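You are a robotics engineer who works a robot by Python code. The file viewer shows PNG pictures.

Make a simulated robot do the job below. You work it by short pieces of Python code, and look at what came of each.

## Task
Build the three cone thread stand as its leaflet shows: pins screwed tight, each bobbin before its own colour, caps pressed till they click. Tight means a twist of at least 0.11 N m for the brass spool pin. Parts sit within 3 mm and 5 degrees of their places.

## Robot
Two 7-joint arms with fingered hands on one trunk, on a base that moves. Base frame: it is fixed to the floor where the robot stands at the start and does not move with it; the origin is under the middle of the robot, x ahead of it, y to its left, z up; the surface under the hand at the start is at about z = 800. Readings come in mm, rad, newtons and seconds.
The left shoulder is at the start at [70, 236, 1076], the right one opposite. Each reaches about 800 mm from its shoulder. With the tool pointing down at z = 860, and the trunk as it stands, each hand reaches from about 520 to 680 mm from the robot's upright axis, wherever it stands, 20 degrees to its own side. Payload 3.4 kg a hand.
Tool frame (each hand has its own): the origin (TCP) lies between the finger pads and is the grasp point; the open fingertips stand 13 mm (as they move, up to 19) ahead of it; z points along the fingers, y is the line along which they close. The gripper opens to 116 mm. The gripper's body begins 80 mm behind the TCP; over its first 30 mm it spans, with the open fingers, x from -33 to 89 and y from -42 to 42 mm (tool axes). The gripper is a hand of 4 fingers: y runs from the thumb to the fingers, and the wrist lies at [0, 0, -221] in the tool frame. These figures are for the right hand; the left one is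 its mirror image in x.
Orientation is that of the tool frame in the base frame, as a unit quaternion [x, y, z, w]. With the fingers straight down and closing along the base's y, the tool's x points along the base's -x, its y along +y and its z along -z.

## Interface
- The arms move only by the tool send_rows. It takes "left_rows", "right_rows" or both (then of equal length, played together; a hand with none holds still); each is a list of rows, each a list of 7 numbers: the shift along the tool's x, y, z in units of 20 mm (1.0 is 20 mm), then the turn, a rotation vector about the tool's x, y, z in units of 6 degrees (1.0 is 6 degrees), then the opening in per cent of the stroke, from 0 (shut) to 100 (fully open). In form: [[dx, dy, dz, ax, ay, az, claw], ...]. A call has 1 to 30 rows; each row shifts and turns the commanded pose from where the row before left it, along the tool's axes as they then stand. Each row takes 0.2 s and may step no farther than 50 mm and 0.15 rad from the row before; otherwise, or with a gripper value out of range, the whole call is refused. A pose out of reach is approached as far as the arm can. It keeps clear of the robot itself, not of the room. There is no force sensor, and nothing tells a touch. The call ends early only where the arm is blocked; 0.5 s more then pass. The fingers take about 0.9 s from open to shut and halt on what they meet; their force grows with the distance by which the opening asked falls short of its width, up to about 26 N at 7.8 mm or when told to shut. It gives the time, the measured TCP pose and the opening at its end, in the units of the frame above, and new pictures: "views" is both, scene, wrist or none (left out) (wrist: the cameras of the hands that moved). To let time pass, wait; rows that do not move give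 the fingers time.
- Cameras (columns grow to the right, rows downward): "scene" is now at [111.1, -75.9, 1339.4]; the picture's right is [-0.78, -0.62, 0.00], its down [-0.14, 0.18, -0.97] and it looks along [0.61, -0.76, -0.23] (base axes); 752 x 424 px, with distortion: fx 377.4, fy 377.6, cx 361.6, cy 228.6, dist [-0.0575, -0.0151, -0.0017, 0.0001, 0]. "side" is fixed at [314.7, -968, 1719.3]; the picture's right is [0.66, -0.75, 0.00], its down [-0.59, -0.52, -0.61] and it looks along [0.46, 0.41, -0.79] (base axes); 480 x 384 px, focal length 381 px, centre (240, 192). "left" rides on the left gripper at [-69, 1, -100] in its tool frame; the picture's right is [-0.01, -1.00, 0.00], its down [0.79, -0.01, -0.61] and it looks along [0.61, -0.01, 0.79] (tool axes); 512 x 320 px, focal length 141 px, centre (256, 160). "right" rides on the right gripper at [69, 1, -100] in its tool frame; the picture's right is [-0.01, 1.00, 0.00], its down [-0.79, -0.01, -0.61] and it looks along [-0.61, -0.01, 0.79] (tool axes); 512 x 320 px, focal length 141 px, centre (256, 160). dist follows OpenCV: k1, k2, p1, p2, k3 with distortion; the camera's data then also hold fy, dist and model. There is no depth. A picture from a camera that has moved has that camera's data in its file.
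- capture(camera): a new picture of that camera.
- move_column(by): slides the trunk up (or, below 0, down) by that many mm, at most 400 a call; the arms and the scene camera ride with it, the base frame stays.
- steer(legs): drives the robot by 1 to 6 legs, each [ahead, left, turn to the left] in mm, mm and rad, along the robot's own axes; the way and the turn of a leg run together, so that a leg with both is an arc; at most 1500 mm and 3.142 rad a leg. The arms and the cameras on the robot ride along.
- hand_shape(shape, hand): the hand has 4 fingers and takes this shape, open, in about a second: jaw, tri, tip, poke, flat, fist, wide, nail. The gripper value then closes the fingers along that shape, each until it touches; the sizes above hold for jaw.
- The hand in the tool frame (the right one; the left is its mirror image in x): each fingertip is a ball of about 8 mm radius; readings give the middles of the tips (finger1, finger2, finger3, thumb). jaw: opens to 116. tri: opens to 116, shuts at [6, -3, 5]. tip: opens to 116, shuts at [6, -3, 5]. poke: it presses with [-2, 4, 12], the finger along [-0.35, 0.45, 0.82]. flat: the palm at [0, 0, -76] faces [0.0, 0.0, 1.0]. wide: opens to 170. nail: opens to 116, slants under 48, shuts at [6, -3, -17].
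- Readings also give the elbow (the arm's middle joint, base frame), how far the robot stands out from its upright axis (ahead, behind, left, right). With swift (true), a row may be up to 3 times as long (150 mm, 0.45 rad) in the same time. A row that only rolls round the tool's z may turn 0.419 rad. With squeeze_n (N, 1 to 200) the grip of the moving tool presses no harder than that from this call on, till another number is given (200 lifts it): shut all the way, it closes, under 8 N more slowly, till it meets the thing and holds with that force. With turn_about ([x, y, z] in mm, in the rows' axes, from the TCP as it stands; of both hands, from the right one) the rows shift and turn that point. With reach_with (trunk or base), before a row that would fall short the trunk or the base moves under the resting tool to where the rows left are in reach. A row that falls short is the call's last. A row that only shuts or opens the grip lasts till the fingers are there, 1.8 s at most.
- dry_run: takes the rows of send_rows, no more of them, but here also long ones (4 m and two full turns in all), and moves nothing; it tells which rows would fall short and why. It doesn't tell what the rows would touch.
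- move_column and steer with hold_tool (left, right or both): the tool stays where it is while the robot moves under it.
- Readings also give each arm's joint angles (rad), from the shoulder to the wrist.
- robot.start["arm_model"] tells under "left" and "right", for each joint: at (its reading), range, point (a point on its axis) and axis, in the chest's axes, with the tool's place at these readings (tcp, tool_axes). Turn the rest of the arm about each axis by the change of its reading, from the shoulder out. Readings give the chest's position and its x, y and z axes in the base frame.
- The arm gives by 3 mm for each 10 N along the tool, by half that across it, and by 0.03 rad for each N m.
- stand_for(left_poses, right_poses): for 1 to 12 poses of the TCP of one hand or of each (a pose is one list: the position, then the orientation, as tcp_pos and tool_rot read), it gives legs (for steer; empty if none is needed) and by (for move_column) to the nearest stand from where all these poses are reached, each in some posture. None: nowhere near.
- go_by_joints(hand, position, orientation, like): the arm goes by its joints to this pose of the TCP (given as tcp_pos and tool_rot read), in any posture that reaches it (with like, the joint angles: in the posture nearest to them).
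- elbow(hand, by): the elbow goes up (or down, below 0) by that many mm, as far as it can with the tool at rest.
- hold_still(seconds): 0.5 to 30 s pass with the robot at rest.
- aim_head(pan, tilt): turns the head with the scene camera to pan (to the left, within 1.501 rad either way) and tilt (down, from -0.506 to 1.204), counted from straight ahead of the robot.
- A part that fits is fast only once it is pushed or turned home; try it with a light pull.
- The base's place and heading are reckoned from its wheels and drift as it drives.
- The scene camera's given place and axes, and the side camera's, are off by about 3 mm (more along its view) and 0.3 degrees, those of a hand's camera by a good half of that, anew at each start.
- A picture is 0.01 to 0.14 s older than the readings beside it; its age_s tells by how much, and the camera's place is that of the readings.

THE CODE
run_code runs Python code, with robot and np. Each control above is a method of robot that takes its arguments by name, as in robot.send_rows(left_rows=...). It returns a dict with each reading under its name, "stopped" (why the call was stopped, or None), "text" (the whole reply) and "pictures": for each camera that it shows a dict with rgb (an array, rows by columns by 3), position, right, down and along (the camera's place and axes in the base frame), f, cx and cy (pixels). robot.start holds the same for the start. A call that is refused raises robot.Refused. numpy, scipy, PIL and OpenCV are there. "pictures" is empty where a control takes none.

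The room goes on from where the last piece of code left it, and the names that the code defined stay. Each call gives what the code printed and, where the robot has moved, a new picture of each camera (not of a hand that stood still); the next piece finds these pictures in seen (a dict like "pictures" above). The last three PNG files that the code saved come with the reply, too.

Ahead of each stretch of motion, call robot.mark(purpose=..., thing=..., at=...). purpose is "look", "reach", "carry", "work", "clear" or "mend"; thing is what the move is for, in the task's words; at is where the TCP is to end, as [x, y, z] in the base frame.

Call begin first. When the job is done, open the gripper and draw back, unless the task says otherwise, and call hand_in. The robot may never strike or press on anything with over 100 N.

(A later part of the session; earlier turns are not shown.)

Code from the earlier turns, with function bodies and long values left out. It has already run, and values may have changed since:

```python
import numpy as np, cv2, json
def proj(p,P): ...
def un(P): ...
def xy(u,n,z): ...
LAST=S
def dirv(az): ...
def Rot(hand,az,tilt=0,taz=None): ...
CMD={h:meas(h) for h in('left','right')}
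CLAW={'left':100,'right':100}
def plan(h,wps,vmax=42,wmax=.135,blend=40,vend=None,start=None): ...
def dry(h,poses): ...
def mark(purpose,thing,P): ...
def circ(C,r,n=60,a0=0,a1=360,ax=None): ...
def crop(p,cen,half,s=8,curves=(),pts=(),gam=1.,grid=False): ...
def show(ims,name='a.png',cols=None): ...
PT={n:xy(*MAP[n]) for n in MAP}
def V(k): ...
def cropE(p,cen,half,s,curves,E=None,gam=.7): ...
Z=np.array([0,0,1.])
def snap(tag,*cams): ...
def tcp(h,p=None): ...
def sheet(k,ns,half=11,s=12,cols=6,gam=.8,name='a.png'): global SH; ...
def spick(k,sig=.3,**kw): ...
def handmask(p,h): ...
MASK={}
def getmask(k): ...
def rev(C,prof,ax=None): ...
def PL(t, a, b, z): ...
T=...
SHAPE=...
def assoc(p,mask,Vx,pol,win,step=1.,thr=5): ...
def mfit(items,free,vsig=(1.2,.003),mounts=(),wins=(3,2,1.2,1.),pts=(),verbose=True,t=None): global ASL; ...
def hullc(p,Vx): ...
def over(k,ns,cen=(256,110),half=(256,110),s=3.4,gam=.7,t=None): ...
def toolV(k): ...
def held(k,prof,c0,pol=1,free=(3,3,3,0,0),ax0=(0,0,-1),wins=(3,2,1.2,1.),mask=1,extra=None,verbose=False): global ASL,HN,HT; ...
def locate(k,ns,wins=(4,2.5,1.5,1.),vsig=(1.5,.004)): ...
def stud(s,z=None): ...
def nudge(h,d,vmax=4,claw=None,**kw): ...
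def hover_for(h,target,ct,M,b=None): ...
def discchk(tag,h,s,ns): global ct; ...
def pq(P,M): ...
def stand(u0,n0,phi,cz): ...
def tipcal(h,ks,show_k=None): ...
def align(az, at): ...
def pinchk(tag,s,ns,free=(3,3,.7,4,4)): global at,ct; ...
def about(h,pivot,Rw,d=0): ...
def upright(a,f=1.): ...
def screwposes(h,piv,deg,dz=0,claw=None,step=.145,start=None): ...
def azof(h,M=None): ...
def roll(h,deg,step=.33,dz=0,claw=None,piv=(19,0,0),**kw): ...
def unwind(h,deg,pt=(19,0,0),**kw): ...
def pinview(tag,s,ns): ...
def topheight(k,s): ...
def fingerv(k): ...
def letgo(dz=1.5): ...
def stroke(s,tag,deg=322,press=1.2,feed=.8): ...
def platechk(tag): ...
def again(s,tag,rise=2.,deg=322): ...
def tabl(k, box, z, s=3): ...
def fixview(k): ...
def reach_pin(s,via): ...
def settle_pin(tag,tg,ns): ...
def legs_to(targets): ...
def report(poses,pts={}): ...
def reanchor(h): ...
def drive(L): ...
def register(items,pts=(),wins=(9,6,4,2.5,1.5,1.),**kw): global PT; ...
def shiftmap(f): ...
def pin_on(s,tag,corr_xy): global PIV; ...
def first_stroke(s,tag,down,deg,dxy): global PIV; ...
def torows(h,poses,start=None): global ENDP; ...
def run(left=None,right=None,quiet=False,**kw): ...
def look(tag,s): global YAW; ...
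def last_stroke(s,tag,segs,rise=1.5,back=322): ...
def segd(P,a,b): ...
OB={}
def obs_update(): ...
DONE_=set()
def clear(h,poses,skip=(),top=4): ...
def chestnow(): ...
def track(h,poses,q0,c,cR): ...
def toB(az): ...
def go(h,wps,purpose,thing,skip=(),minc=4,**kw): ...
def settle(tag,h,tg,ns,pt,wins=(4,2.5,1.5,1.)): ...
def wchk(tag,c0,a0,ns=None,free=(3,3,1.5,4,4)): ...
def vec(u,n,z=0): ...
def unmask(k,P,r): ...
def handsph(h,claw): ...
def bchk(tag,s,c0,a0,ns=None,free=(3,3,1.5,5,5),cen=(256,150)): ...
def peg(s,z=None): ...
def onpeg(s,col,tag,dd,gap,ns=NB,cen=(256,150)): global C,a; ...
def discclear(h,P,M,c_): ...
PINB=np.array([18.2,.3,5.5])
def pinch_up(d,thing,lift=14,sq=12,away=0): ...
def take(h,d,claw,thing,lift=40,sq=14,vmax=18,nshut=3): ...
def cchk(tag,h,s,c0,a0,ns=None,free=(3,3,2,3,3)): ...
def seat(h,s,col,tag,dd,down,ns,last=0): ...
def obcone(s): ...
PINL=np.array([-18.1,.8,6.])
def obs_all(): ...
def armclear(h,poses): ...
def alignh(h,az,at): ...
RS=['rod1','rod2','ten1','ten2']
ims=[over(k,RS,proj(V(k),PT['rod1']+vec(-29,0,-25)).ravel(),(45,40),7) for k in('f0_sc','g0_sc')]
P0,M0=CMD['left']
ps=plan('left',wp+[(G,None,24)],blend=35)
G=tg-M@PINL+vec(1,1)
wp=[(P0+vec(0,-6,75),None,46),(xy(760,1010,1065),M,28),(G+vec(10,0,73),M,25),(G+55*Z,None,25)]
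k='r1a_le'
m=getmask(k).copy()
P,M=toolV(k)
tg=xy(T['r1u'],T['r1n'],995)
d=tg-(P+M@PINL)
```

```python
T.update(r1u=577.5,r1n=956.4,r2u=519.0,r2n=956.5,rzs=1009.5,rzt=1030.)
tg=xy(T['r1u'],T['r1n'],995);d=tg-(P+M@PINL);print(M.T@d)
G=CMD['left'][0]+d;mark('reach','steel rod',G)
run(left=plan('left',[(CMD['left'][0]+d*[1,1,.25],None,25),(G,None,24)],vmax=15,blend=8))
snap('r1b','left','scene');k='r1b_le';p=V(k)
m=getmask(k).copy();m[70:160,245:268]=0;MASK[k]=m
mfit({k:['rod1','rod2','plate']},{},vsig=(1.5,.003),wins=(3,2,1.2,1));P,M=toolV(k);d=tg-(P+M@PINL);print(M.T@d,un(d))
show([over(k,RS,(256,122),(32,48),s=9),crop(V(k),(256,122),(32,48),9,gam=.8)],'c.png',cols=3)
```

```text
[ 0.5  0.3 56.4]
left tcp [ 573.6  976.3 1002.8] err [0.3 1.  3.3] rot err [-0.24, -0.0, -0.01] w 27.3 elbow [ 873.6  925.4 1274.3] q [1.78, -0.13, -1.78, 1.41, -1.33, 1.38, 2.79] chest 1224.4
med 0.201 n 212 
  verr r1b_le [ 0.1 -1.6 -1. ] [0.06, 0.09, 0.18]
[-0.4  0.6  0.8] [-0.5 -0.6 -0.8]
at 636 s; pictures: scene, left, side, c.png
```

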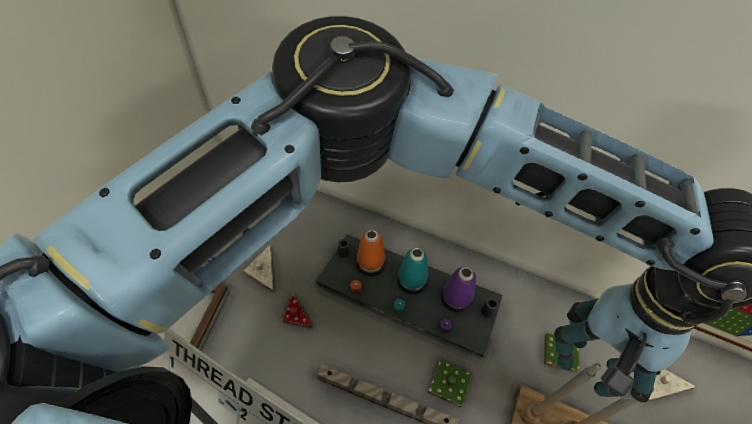

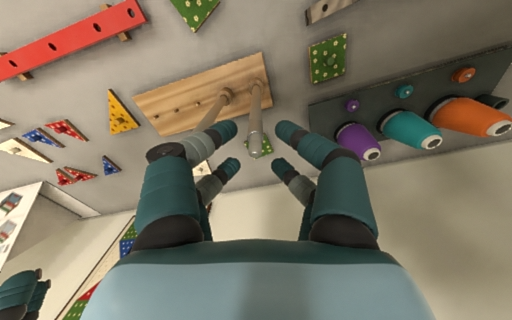

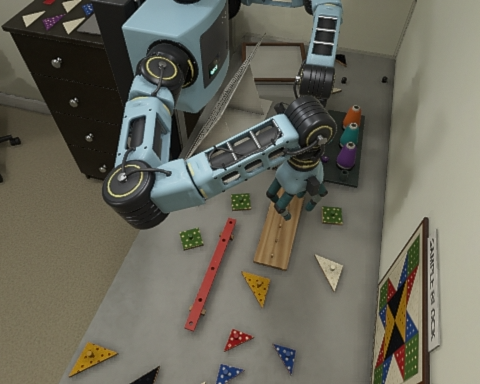

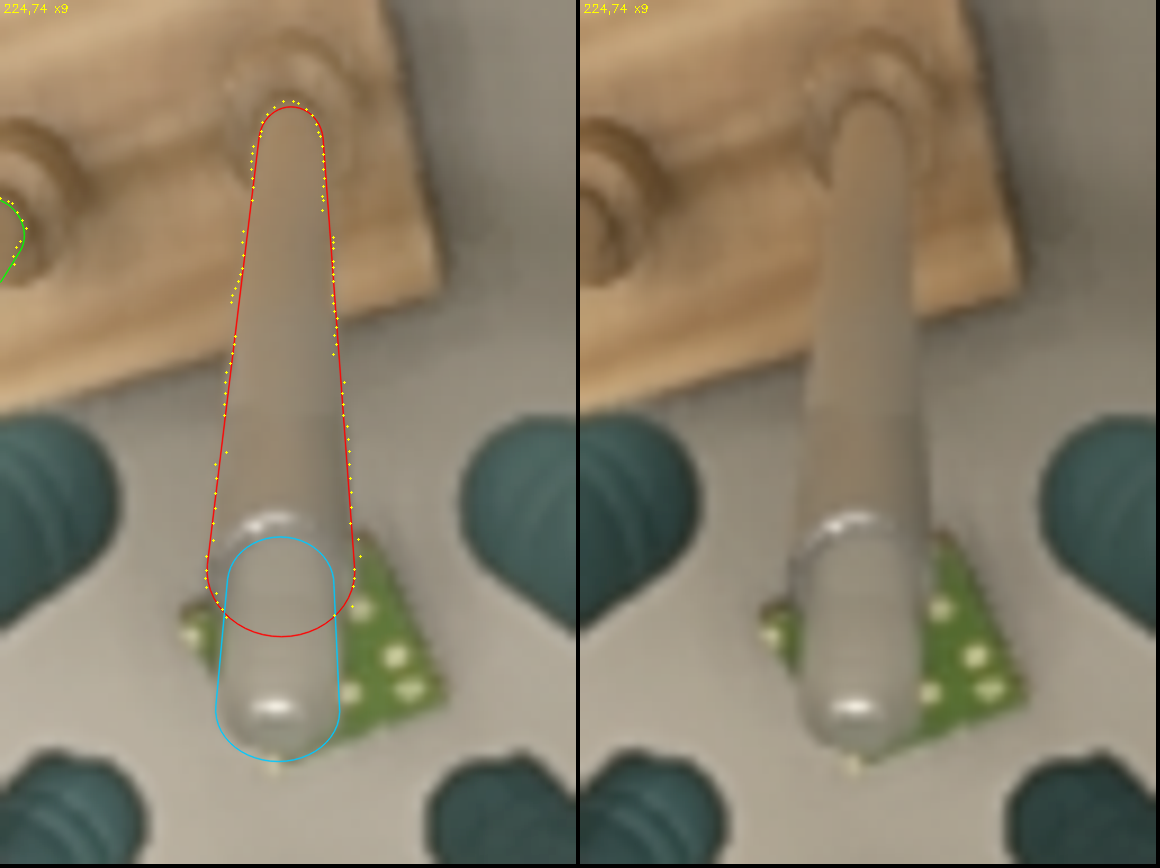

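```python
P0,M0=CMD['left'];P1=P0+M0@np.array([-.3,.8,0])
run(left=[(P1,M0,19),(P1,M0,19),(P1,M0,0),(P1,M0,0)],squeeze_n=24);print(LAST['left_fingertips'])
snap('r1c','left');m=getmask('r1c_le').copy();mfit({'r1c_le':['rod2','plate']},{},vsig=(1.5,.003),wins=(3,2,1.2,1),verbose=False);Pg,Mg=toolV('r1c_le');print('rod axis in tool at tips',Mg.T@(tg-Pg),'foot',Mg.T@(xy(T['r1u'],T['r1n'],813.4)-Pg))
mark('carry','steel rod',P1+52*Z)
run(left=plan('left',[(P1+52*Z,None,0)],vmax=10));print(LAST['left_fingertips'])
snap('r1d','left','scene');p=V('r1d_le');ps_=V('r1d_sc')
show([crop(V('r1c_le'),(256,122),(32,48),8,gam=.8),crop(p,(256,122),(32,48),8,gam=.8),crop(ps_,(545,384),(40,40),9,gam=.8)],'c.png',cols=3)
```

```text
left tcp [ 571.7  975.  1002.3] err [-1.   0.3  2.8] rot err [-0.28, 0.02, 0.1] w 3.7 elbow [ 873.6  925.4 1274.3] q [1.78, -0.13, -1.78, 1.41, -1.33, 1.37, 2.8] chest 1224.4
[[-18.6, 11.1, 5.3], [19.0, 5.0, 2.9], [19.1, -4.6, 2.7], [-19.0, -9.4, 4.4]]
rod axis in tool at tips [-18.8   0.1   6.7] foot [-18.9  -0.9 188.3]
left tcp [ 573.7  974.1 1052.3] err [ 1.1 -0.8  0.8] rot err [-0.23, 0.01, 0.14] w 3.7 elbow [ 878.   919.4 1299. ] q [1.86, -0.11, -1.7, 1.4, -1.26, 1.46, 2.79] chest 1224.4
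[[-18.6, 11.1, 5.3], [19.0, 5.0, 2.9], [19.1, -4.6, 2.7], [-19.0, -9.4, 4.4]]
at 641 s; pictures: scene, left, side, c.png
```

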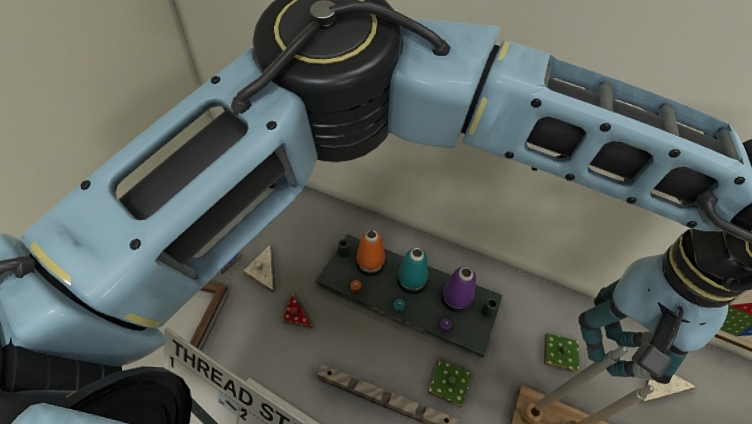

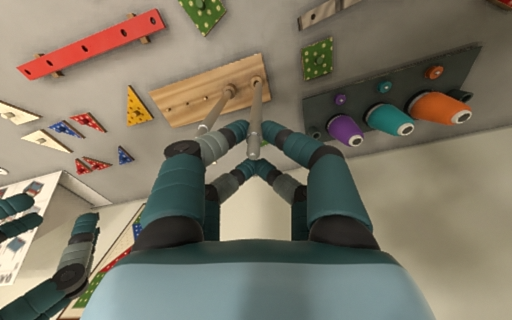

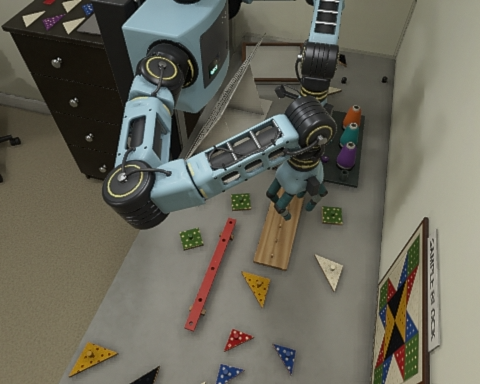

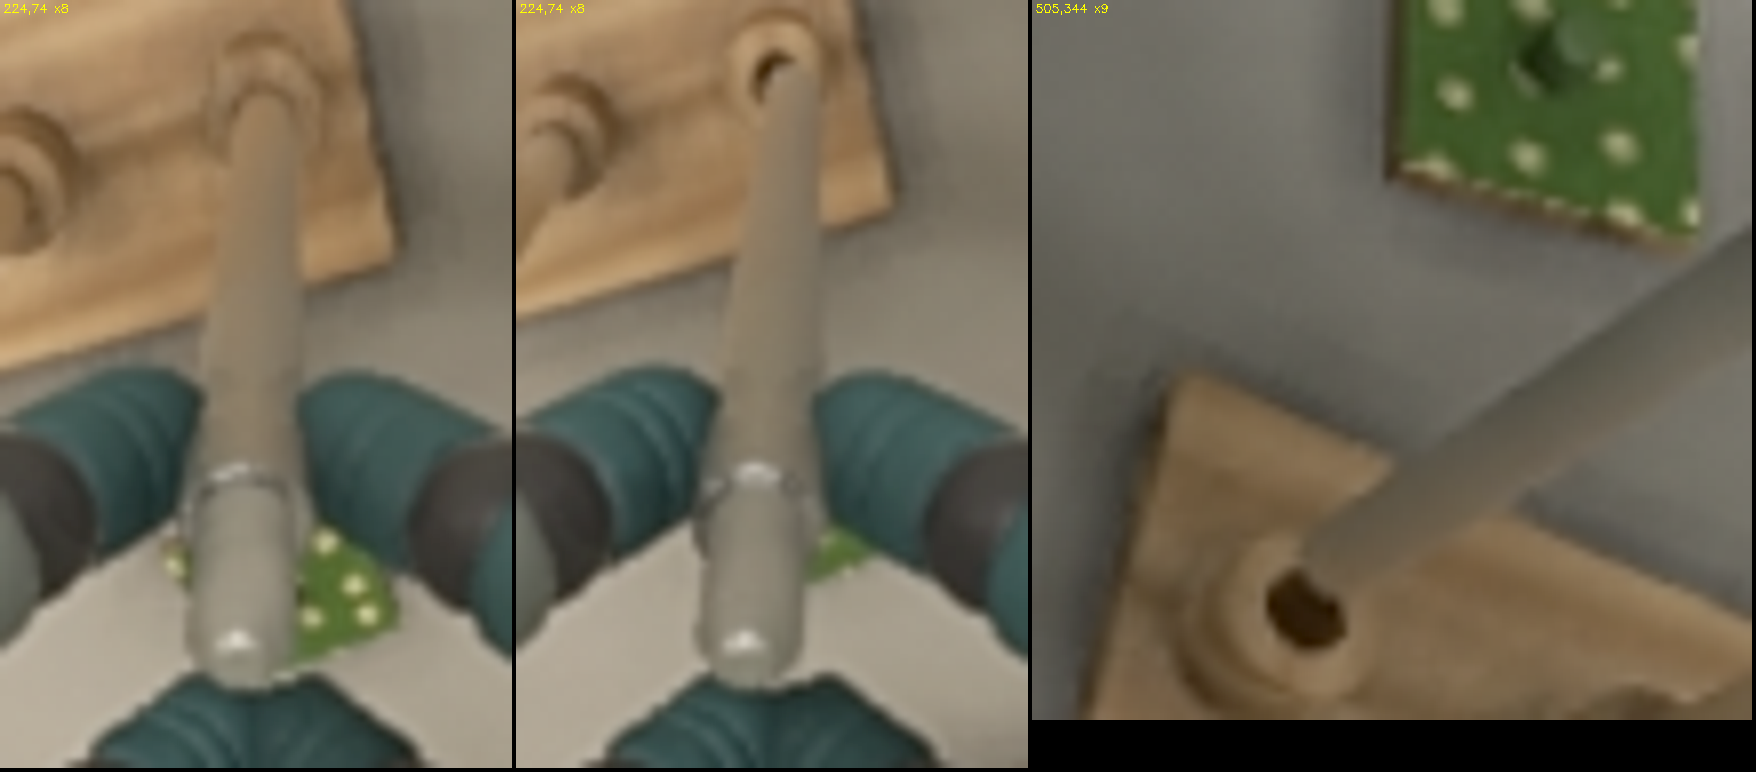

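```python
T.update(RL=196.,TL=20.5)
def rodax(t): 
    A=xy(t['Rfu'],t['Rfn'],t['Rfz']);a=Z+vec(t['Ra'],t['Rb'])/57.3;return A,a/np.linalg.norm(a)
SHAPE['R']=(lambda t:rev(rodax(t)[0],[(t['rR']-.9,0),(t['rR'],.9),(t['rR'],t['RL'])],rodax(t)[1]),None)
SHAPE['Rt']=(lambda t:rev(rodax(t)[0],[(t['rr'],t['RL']+2),(t['rr'],t['RL']+t['TL']-1.5),(t['rr']-1.5,t['RL']+t['TL'])],rodax(t)[1]),None)
def rodinit(h,k,ft,at_):
    P,M=toolV(k);F=un(P+M@ft);a=M@at_;T.update(Rfu=F[0],Rfn=F[1],Rfz=F[2],Ra=57.3*a@dirv(90),Rb=57.3*a@dirv(0))
def rodmask(k):
    m=getmask(k).copy();m[70:118,244:270]=0;m[142:162,244:270]=0;m[118:142,:]=1;MASK[k]=m
def rodout(k):
    P,M=toolV(k);A,a=rodax(T);ft=M.T@(A-P);at_=M.T@a;print('foot',un(A),'tool',ft,'axis',np.degrees(at_[:2]).round(2),'world tilt',round(T['Ra'],2),round(T['Rb'],2),'at tips',ft+at_*(ft[2]-6));return ft,at_
k='r1d_le';rodmask(k);mfit({k:['rod2','plate']},{},vsig=(1.5,.003),wins=(3,2,1.2,1),verbose=False)
rodinit('left',k,np.array([-18.8,-4.5,188.3]),np.array([0,.028,-1.]))
ms=np.zeros((424,752),np.uint8);ms[:372,600:]=1;MASK['r1d_sc']=ms
mfit({k:['rod2','plate','R','Rt'],'r1d_sc':['plate','rod2','R']},dict(Rfu=3,Rfn=3,Rfz=3,Ra=1,Rb=1,RL=3),vsig=(1.5,.003),wins=(3,2,1.2,1,1))
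ft,at_=rodout(k)
show([over(k,['R','Rt'],(256,122),(32,48),s=8),over('r1d_sc',['R','Rt','rod2'],(580,384),(60,40),s=8)],'c.png',cols=3)
```

```text
med 0.11 n 516 Rfu=581.85±0.32 Rfn=955.58±0.50 Rfz=864.47±1.35 Ra=-1.58±0.14 Rb=-0.27±0.22 RL=197.24±1.65
  verr r1d_le [-0.4 -0.8 -0.6] [-0.03, -0.0, -0.13]
  verr r1d_sc [ 0.1  0.3 -1.3] [-0.14, -0.08, -0.12]
foot [581.8 955.6 864.5] tool [-19.5  -4.  187.3] axis [0.2 1.8] world tilt -1.58 -0.27 at tips [-18.8   1.7   6.1]
at 641 s; pictures: c.png
```

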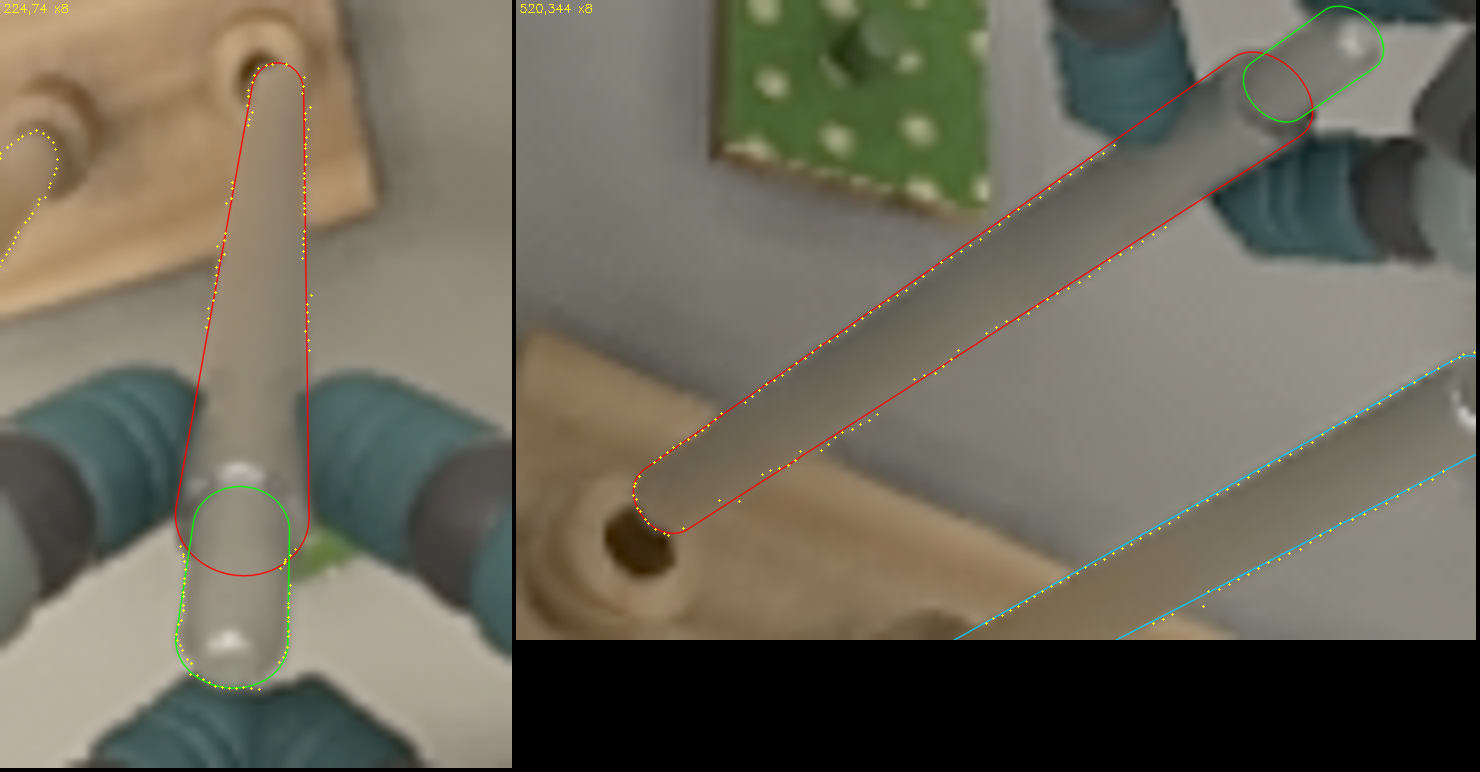

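```python
DONE_.add('rod1');OB.pop('rod1',None)
def sock(s,z=None): return PL(T,(1 if s=='C' else -1)*T['ku'],0,T['kH'] if z is None else z)
M=alignh('left',166,at_);G=sock('C')+7*Z-M@ft+vec(1,.6,-1.5);P0=CMD['left'][0]
pl=plan('left',[(P0+vec(60,25,10),None,0),(G+vec(5,-70,16),M,0),(G+14*Z,M,0),(G,None,0)],blend=40,vmax=28)
for P_,M_,_ in pl[::2]: print(un(P_+M_@ft),end='')
print();clear('left',pl);armclear('left',pl);t1=dry('left',pl).split('\n')[0]
Mr=Rot('right',180);tg2=xy(T['r2u'],T['r2n'],995);Gr=tg2-Mr@PINB+vec(.8,1.5)
pr=plan('right',[(Gr+vec(-30,0,72),Mr,25),(Gr+55*Z,None,25)],blend=25,vmax=30);clear('right',pr);armclear('right',pr);t2=dry('right',pr).split('\n')[0];print(t1,t2,len(pl),len(pr))
pr=[(CMD['right'][0],CMD['right'][1],CLAW['right'])]*max(5,len(pl)-len(pr))+pr
if 'every' in t1 and 'every' in t2:
    mark('carry','steel rod',G);run(left=pl,right=pr)
    snap('r1e','left','scene','right');k='r1e_le';rodmask(k)
    show([crop(V(k),(256,100),(40,32),9,gam=.7),crop(V('r1e_sc'),proj(V('r1e_sc'),sock('C')+25*Z).ravel(),(40,32),9,gam=.7)],'c.png')
```

```text
[591.7 961.3 865.8][636.8 978.4 872.2][686.7 987.9 873. ][738.4 994.4 871.7][ 790.2 1001.   870.3][ 842.  1007.6  869. ][ 893.8 1014.1  867.7][ 945.5 1020.7  866.3][ 981.6 1039.7  865. ][ 983.8 1081.6  862.8][ 982.8 1096.   849.2]
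 clear [('rod2', (46.8, 0, [-19.0, 21.0, -13.0])), ('wall', (61.9, 20, [42.0, -13.0, -135.0])), ('coneC', (127.5, 20, [-19.0, 8.0, 5.0])), ('coneB', (145.2, 10, [19.0, -8.0, 5.0]))]
 arm [('leaf', (122, 20, 2)), ('strut', (124, 0, 0)), ('endwall', (180, 15, 7))] max ik err 0.0 end q [1.83, 0.92, -1.83, 1.53, -1.38, 1.51, 1.93] elbow [1135.8  849.7 1266.1]
 clear [('rod2', (18.3, 9, [19.0, -22.0, 5.0])), ('leaf', (161.0, 9, [74.0, 9.0, -105.0])), ('wall', (182.6, 0, [-19.0, 52.0, -48.0])), ('coneA', (254.2, 9, [-19.0, 22.0, 5.0]))]
 arm [('leaf', (163, 0, 0)), ('rod2', (173, 9, 13)), ('leaf2', (227, 9, 0))] max ik err 0.0 end q [1.25, 0.9, -1.04, 2.15, 1.55, -1.91, -0.39] elbow [ 265.5  840.1 1177.7]
every row is in reach right hand would fall short: row 9, 10 (row 9: the arm would meet the other arm; short by 16.0 mm and 0.0 rad; the last pose is in reach with the trunk moved by -300.0 mm; with reach_with the robot looks for a place from which the rows are in reach) 21 10
at 641 s; pictures: scene, side
```

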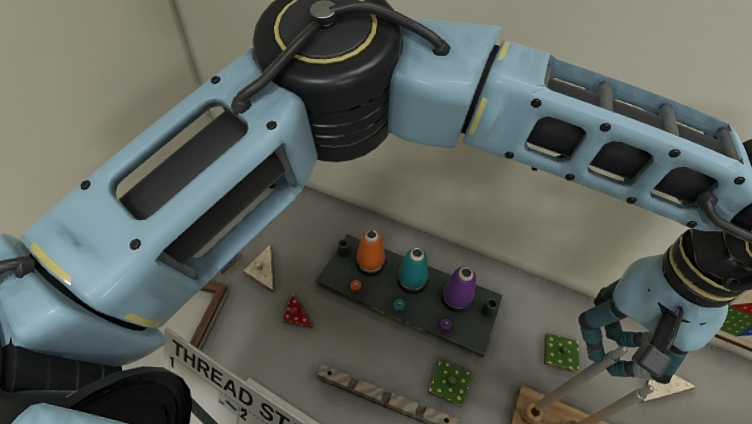

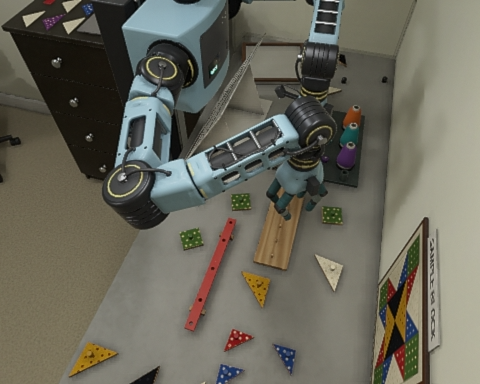

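```python
def dry2(pl,pr):
    n=max(len(pl),len(pr));pl=pl+[pl[-1]]*(n-len(pl));pr=pr+[pr[-1]]*(n-len(pr));k=max(1,int(np.ceil(n/30)))
    return robot.dry_run(left_rows=torows('left',pl[::-1][::k][::-1]),right_rows=torows('right',pr[::-1][::k][::-1]))['text']
t_=dry2(pl,pr);print(t_)
if 'short' not in t_:
    mark('carry','steel rod',G);run(left=pl,right=pr)
    snap('r1e','left','scene','right');k='r1e_le';rodmask(k)
    show([crop(V(k),(256,100),(40,32),9,gam=.7),crop(V('r1e_sc'),proj(V('r1e_sc'),sock('C')+25*Z).ravel(),(40,32),9,gam=.7)],'c.png')
```

```text
every row is in reach
left fingertips at the last pose, as now bent (base frame): [[1342.0, -584.0, 1032.0], [1355.0, -620.0, 1034.0], [1365.0, -618.0, 1034.0], [1363.0, -580.0, 1033.0]]
right fingertips at the last pose, as now bent (base frame): [[898.0, -640.0, 1050.0], [913.0, -675.0, 1050.0], [866.0, -697.0, 1051.0], [850.0, -662.0, 1050.0]]
left tcp [ 979.  1115.3 1036.1] err [-1.   0.6 -0.6] rot err [0.08, 0.23, 0.27] w 3.8 elbow [1137.6  845.4 1268.6] q [1.83, 0.93, -1.83, 1.55, -1.39, 1.51, 1.93] chest 1226.8
right tcp [ 519.8  977.9 1055.3] err [ 0.3  1.8 -0.2] rot err [-0.12, -0.0, -0.16] w 29.8 elbow [ 257.7  837.2 1197.8] q [1.35, 0.94, -1.16, 2.16, 1.59, -1.83, -0.39] chest 1226.8
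at 646 s; pictures: scene, right, left, side, c.png
```

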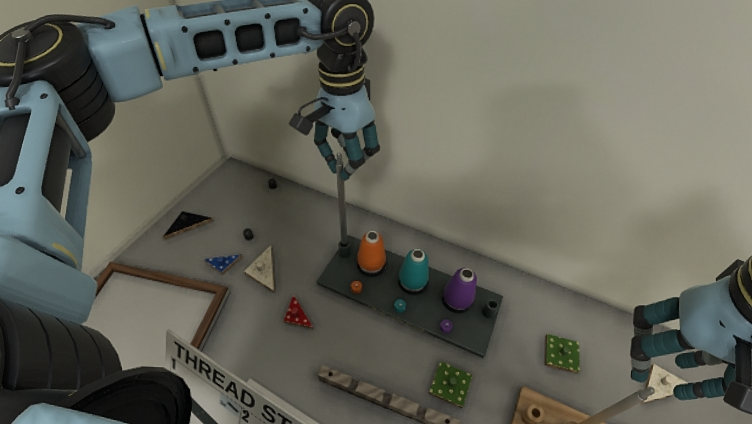

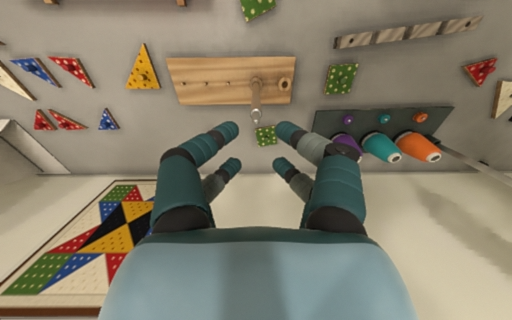

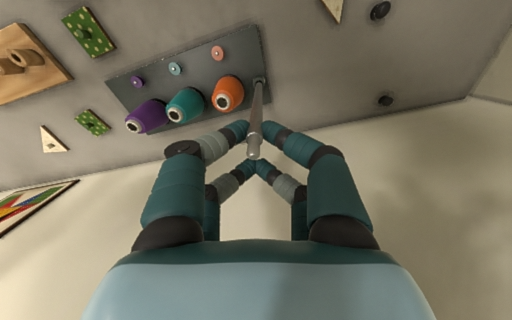

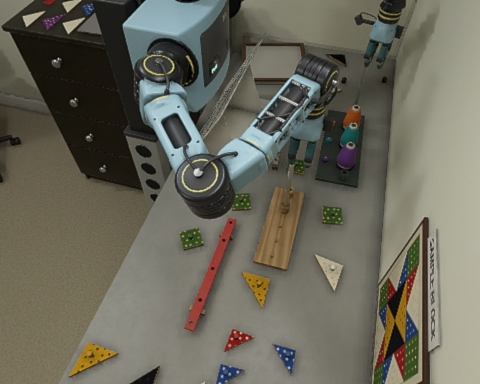

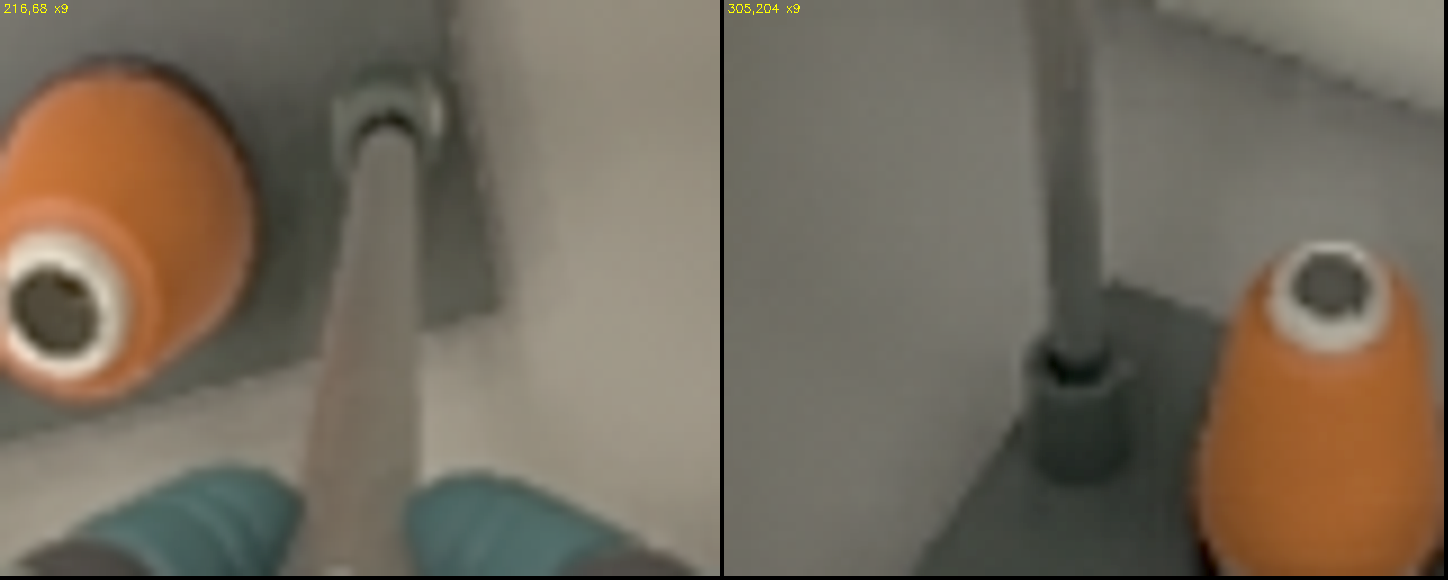

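```python
for s in 'AC': SHAPE['sko'+s]=(lambda t,s=s:rev(PL(t,(1 if s=='C' else -1)*t['ku'],0,0),[(t['kR'],t['pH']),(t['kR'],t['kH'])]),None)
def rodchk(tag,h,s,ft,at_,zsd=1.):
    k=tag+'_'+h[:2];ks=tag+'_sc';rodmask(k);ns=['plate','pegA','pegB','pegC']
    mfit({k:ns,ks:['plate']},{},vsig=(1.5,.003),wins=(3,2,1.2,1),verbose=False);rodinit(h,k,ft,at_)
    ms=np.zeros((424,752),np.uint8);c_=proj(V(ks),toolV(k)[0]).ravel();cv2.circle(ms,(int(c_[0]),int(c_[1])),30,1,-1);MASK[ks]=ms
    mfit({k:ns+['R','Rt'],ks:['plate','R']},dict(Rfu=2,Rfn=2,Rfz=zsd,Ra=.7,Rb=.7),vsig=(1.5,.003),wins=(2.5,1.5,1.2,1));o=rodout(k);print('to go',un(sock(s)-rodax(T)[0]))
    ims=[]
    for kk in(k,ks):
        p=V(kk);c_=proj(p,sock(s)).ravel();ims+=[crop(p,c_,(14,14),16,gam=.6),cropE(p,c_,(14,14),16,[hullc(p,SHAPE['R'][0](T)),circ(sock(s),7.4),circ(sock(s),11.5),circ(sock(s,12.4),11.5)],None,.6)]
    show(ims,'c.png',cols=2);return o
ft2,at2=rodchk('r1e','left','C',ft,at_)
```

```text
med 0.209 n 449 Rfu=980.97±0.29 Rfn=1097.01±0.34 Rfz=848.28±0.61 Ra=0.11±0.12 Rb=-0.48±0.17
  verr r1e_le [-0.4 -0.8 -1.1] [-0.08, 0.2, -0.11]
  verr r1e_sc [-0.2  1.6 -2.4] [-0.11, -0.01, -0.03]
foot [ 981.  1097.   848.3] tool [-19.2  -4.6 186.5] axis [0.  1.9] world tilt 0.11 -0.48 at tips [-19.2   1.4   6.1]
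to go [ 0.8 -1.6 -4.5]
at 646 s; pictures: c.png
```

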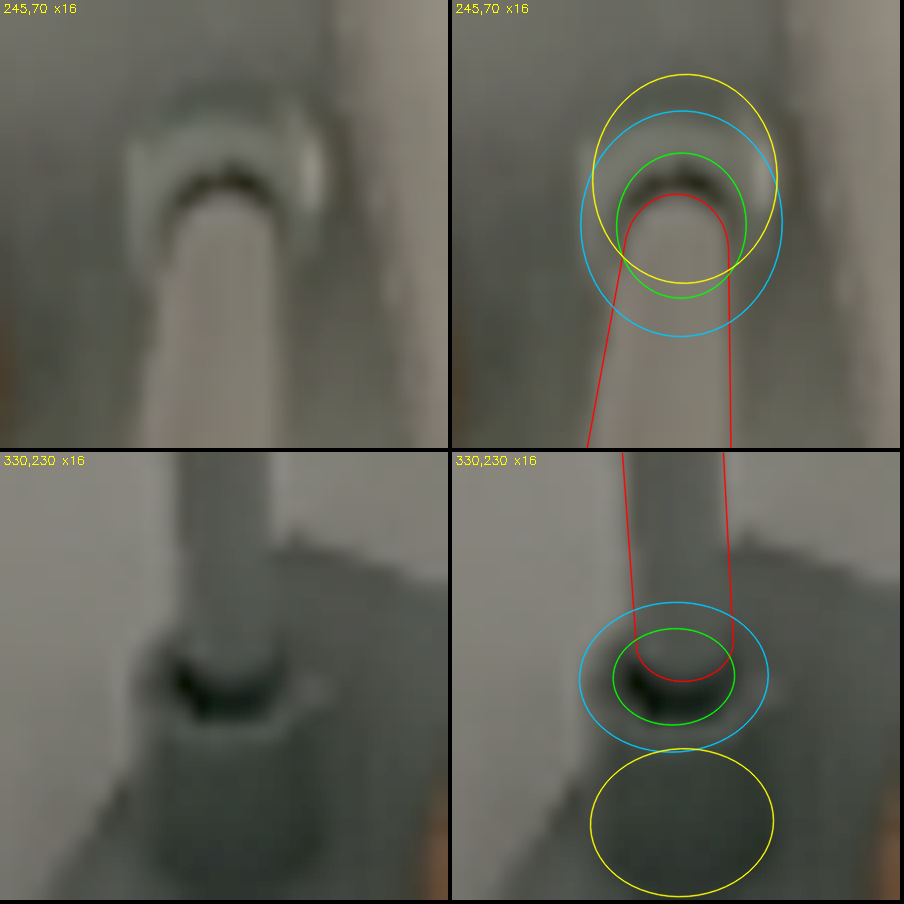

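```python
def rod_in(h,s,tag,dd,gap,ft,at_):
    P0=CMD[h][0];mark('carry','steel rod',P0+dd-(gap+30)*Z);z0=tcp(h)[0][2]-P0[2]
    run(**{h:plan(h,[(P0+dd-.5*Z,None,0),(P0+dd-(gap+7)*Z,None,0)],vmax=3,blend=.5)})
    snap(tag,h,'scene');f2,a2=rodchk(tag,h,s,ft,at_,zsd=1.5);A=rodax(T)[0];tg_=un(sock(s,T['pH'])-A);print('z err change',tcp(h)[0][2]-CMD[h][0][2]-z0,tg_)
    return tg_,f2,a2
tg_,ft2,at2=rod_in('left','C','r1f',vec(.4,-1.3),4.5,ft2,at2)
```

```text
left tcp [ 979.9 1112.  1026.2] err [-0.6 -1.4  0.9] rot err [0.08, 0.16, 0.28] w 3.7 elbow [1139.9  847.3 1265.1] q [1.82, 0.93, -1.84, 1.56, -1.4, 1.48, 1.94] chest 1226.8
med 0.203 n 432 Rfu=981.17±0.29 Rfn=1094.02±0.37 Rfz=838.02±0.71 Ra=0.39±0.12 Rb=-0.13±0.18
  verr r1f_le [-0.4  0.4 -1.4] [-0.16, 0.12, -0.06]
  verr r1f_sc [-0.2  1.2 -1.7] [-0.1, -0.03, -0.05]
foot [ 981.2 1094.   838. ] tool [-20.2  -3.4 186.7] axis [0.3 1.5] world tilt 0.39 -0.13 at tips [-19.2   1.3   6.1]
to go [0.6 1.4 5.7]
z err change 1.532395400074165 [  0.6   1.4 -24.3]
at 648 s; pictures: scene, left, side, c.png
```

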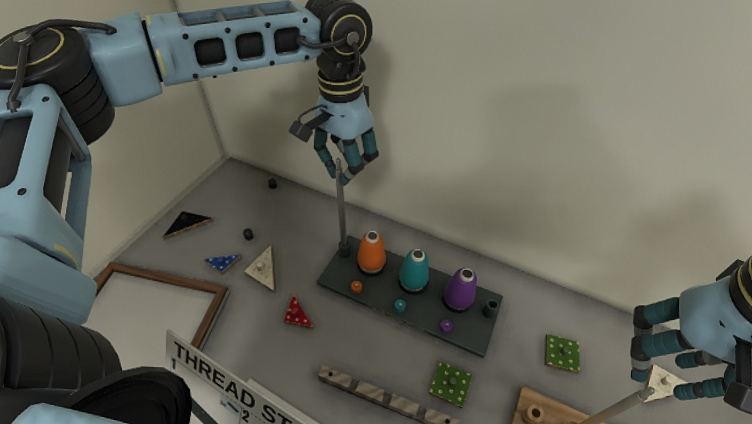

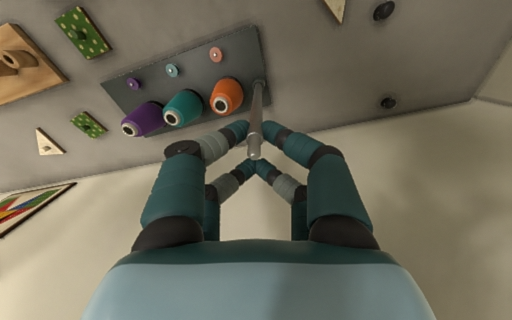

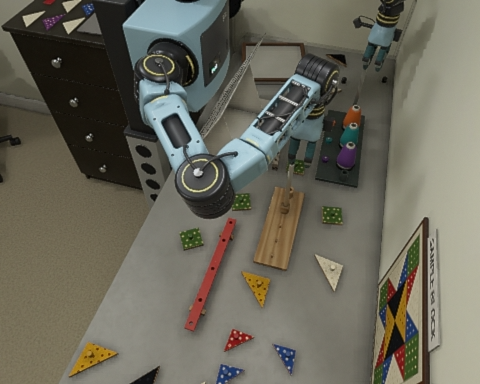

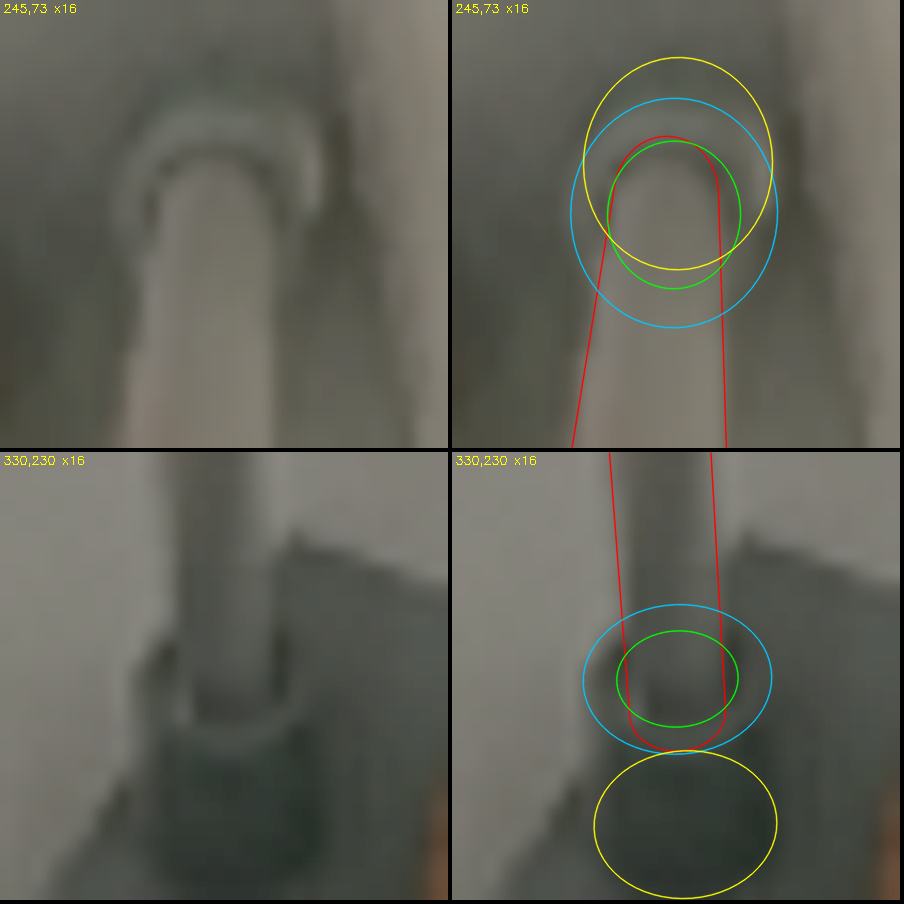

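```python
P0=CMD['left'][0]
run(left=plan('left',[(P0+vec(-.7,.9,-5),None,0),(P0+vec(-.7,.9,-26),None,0)],vmax=6,blend=2))
def rodtop(tag,h,s,ft,at_):
    k=tag+'_'+h[:2];ks=tag+'_sc';snap(tag,h,'scene');rodmask(k);ns=['plate','pegA','pegB','pegC'];MASK[k][60:95,:]|=0
    mfit({k:ns,ks:['plate']},{},vsig=(1.5,.003),wins=(3,2,1.2,1),verbose=False);rodinit(h,k,ft,at_);P,M=toolV(k)
    print('foot by tool',un(P+M@ft),'to floor',un(sock(s,T['pH'])-(P+M@ft)),'tool z - cmd',P[2]-CMD[h][0][2])
    p=V(k);show([crop(p,(256,135),(24,34),10,gam=.8),cropE(p,(256,135),(24,34),10,[hullc(p,SHAPE[n][0](T)) for n in('R','Rt')],None,.8),cropE(V(ks),proj(V(ks),sock(s,125)).ravel(),(30,68),5,[hullc(V(ks),SHAPE[n][0](T)) for n in('R','Rt')],None,.7)],'c.png',cols=3)
rodtop('r1g','left','C',ft2,at2)
```

```text
left tcp [ 980.  1113.8 1000.6] err [ 0.3 -0.6  1.3] rot err [-0.06, 0.22, 0.27] w 3.7 elbow [1138.   851.  1255.5] q [1.77, 0.93, -1.85, 1.56, -1.42, 1.44, 1.94] chest 1226.9
foot by tool [ 980.  1096.   813.1] to floor [ 1.8 -0.6  0.6] tool z - cmd 0.8182460838320367
at 650 s; pictures: scene, left, side, c.png
```

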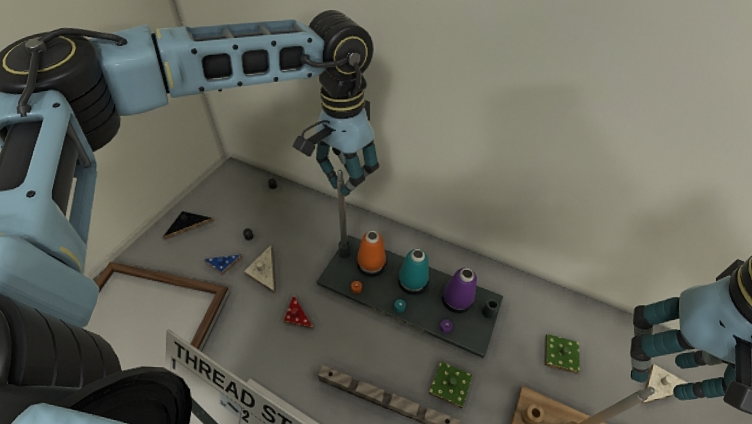

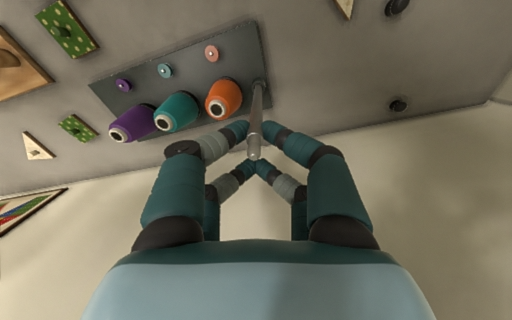

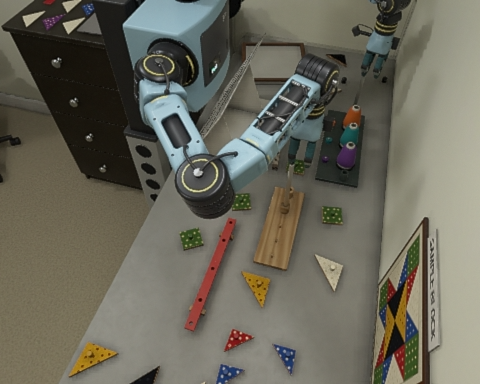

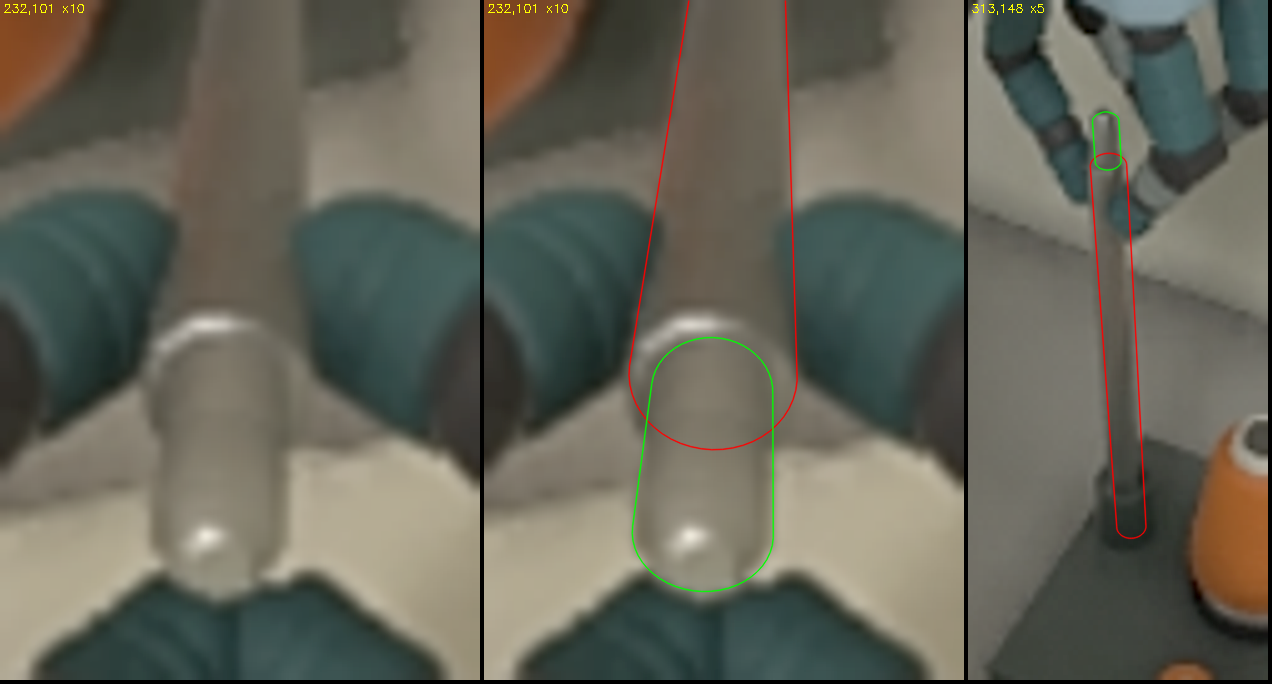

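```python
mark('work','steel rod',CMD['left'][0]-5*Z)
nudge('left',vec(0,0,-5),vmax=2.5);rodtop('r1h','left','C',ft2,at2)
```

```text
left tcp [ 979.5 1114.8 1001.3] err [-0.3  0.4  7. ] rot err [0.12, 0.04, 0.19] w 3.8 elbow [1138.3  849.8 1257.6] q [1.76, 0.92, -1.85, 1.55, -1.42, 1.43, 1.93] chest 1228.5
foot by tool [ 979.6 1095.5  813.1] to floor [ 2.2 -0.   0.6] tool z - cmd 5.71309815333791
at 651 s; pictures: scene, side, c.png
```

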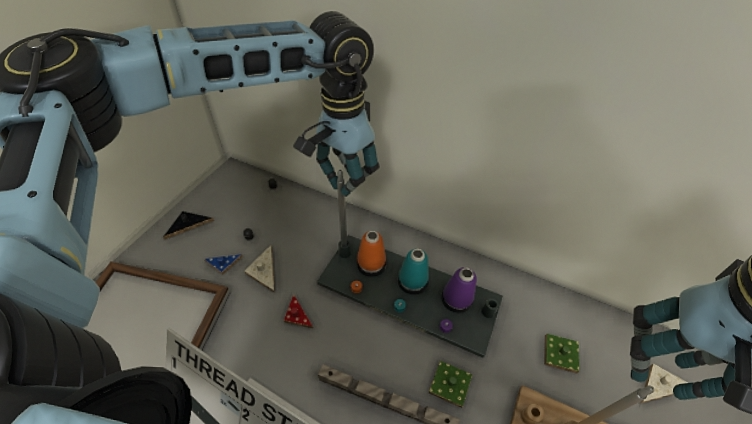

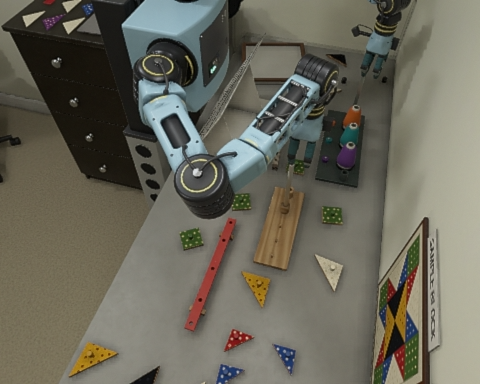

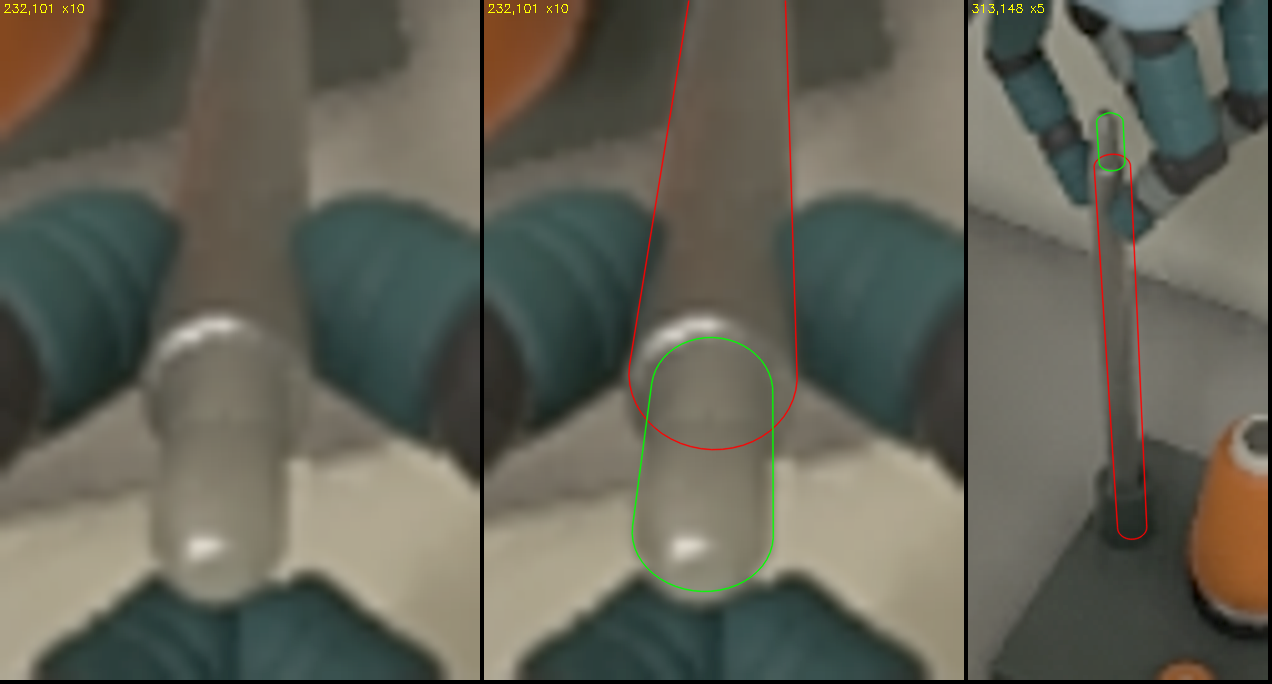

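```python
k='r1e_ri';m=getmask(k).copy();m[70:128,246:268]=0;MASK[k]=m
mfit({k:['rod2','ten2','plate']},{},vsig=(1.5,.003),wins=(3,2,1.2,1));P,M=toolV(k);d=tg2-(P+M@PINB);print(M.T@d);i0=over(k,['rod2','ten2'],(256,108),(32,48),s=7)
P0,M0=CMD['left'];mark('clear','steel rod',xy(1090,1105,1075))
run(left=[(P0+3*Z,M0,0),(P0+4.5*Z,M0,0),(P0+4.5*Z,M0,20),(P0+5*Z,M0,25)],quiet=True)
OB['rodC']=(sock('C',40),sock('C',225),6.)
pl=plan('left',[(P0+62*Z,None,25),(xy(1090,1105,1075),Rot('left',185),25)],blend=14,vmax=26);clear('left',pl);armclear('left',pl)
G=CMD['right'][0]+d;pr=plan('right',[(CMD['right'][0]+d*[1,1,.25],None,25),(G,None,24)],vmax=13,blend=8);print(dry2(pl,pr).split('\n')[0])
mark('reach','steel rod',G);run(left=pl,right=pr)
snap('r2b','right','left','scene');k='r2b_ri';m=getmask(k).copy();m[70:160,246:268]=0;MASK[k]=m
mfit({k:['rod2','plate']},{},vsig=(1.5,.003),wins=(3,2,1.2,1));P,M=toolV(k);d=tg2-(P+M@PINB);print(M.T@d,un(d))
show([i0,over(k,['rod2','ten2'],(256,122),(32,48),s=7),crop(V(k),(256,122),(32,48),7,gam=.8)],'c.png',cols=3)
```

```text
med 0.245 n 161 
  verr r1e_ri [-0.7 -0.6 -0.8] [0.22, 0.06, 0.14]
[ 2.  -0.7 53.8]
 clear [('rodC', (6.0, 1, [-19.0, 22.0, 5.0])), ('wall', (62.2, 0, [42.0, -13.0, -135.0])), ('coneC', (97.1, 0, [-19.0, 22.0, 5.0])), ('pinC', (126.8, 0, [-19.0, 22.0, 5.0]))]
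 arm [('leaf', (121, 0, 2)), ('strut', (127, 0, 0)), ('rodC', (144, 0, 15))] max ik err 0.0 end q [1.92, 1.08, -1.83, 1.44, -1.42, 1.64, 2.01] elbow [1168.   811.4 1271.2]
every row is in reach
left tcp [1089.8 1102.7 1075.4] err [-0.3 -2.3  0.4] rot err [-0.23, -0.12, 0.0] w 30.0 elbow [1166.8  802.4 1271.7] q [1.92, 1.1, -1.83, 1.46, -1.42, 1.64, 2.01] chest 1226.6
right tcp [ 519.6  977.2 1001.9] err [0.6 3.3 0.2] rot err [-0.12, -0.04, -0.15] w 28.0 elbow [ 252.9  827.4 1179.6] q [1.24, 0.96, -1.23, 2.18, 1.45, -1.73, -0.42] chest 1226.6
med 0.17 n 148 
  verr r2b_ri [-0.9 -2.2 -1.2] [0.19, -0.03, -0.07]
[ 0.  -0.1  0.1] [-0.1 -0.  -0.1]
at 655 s; pictures: scene, right, left, side, c.png
```

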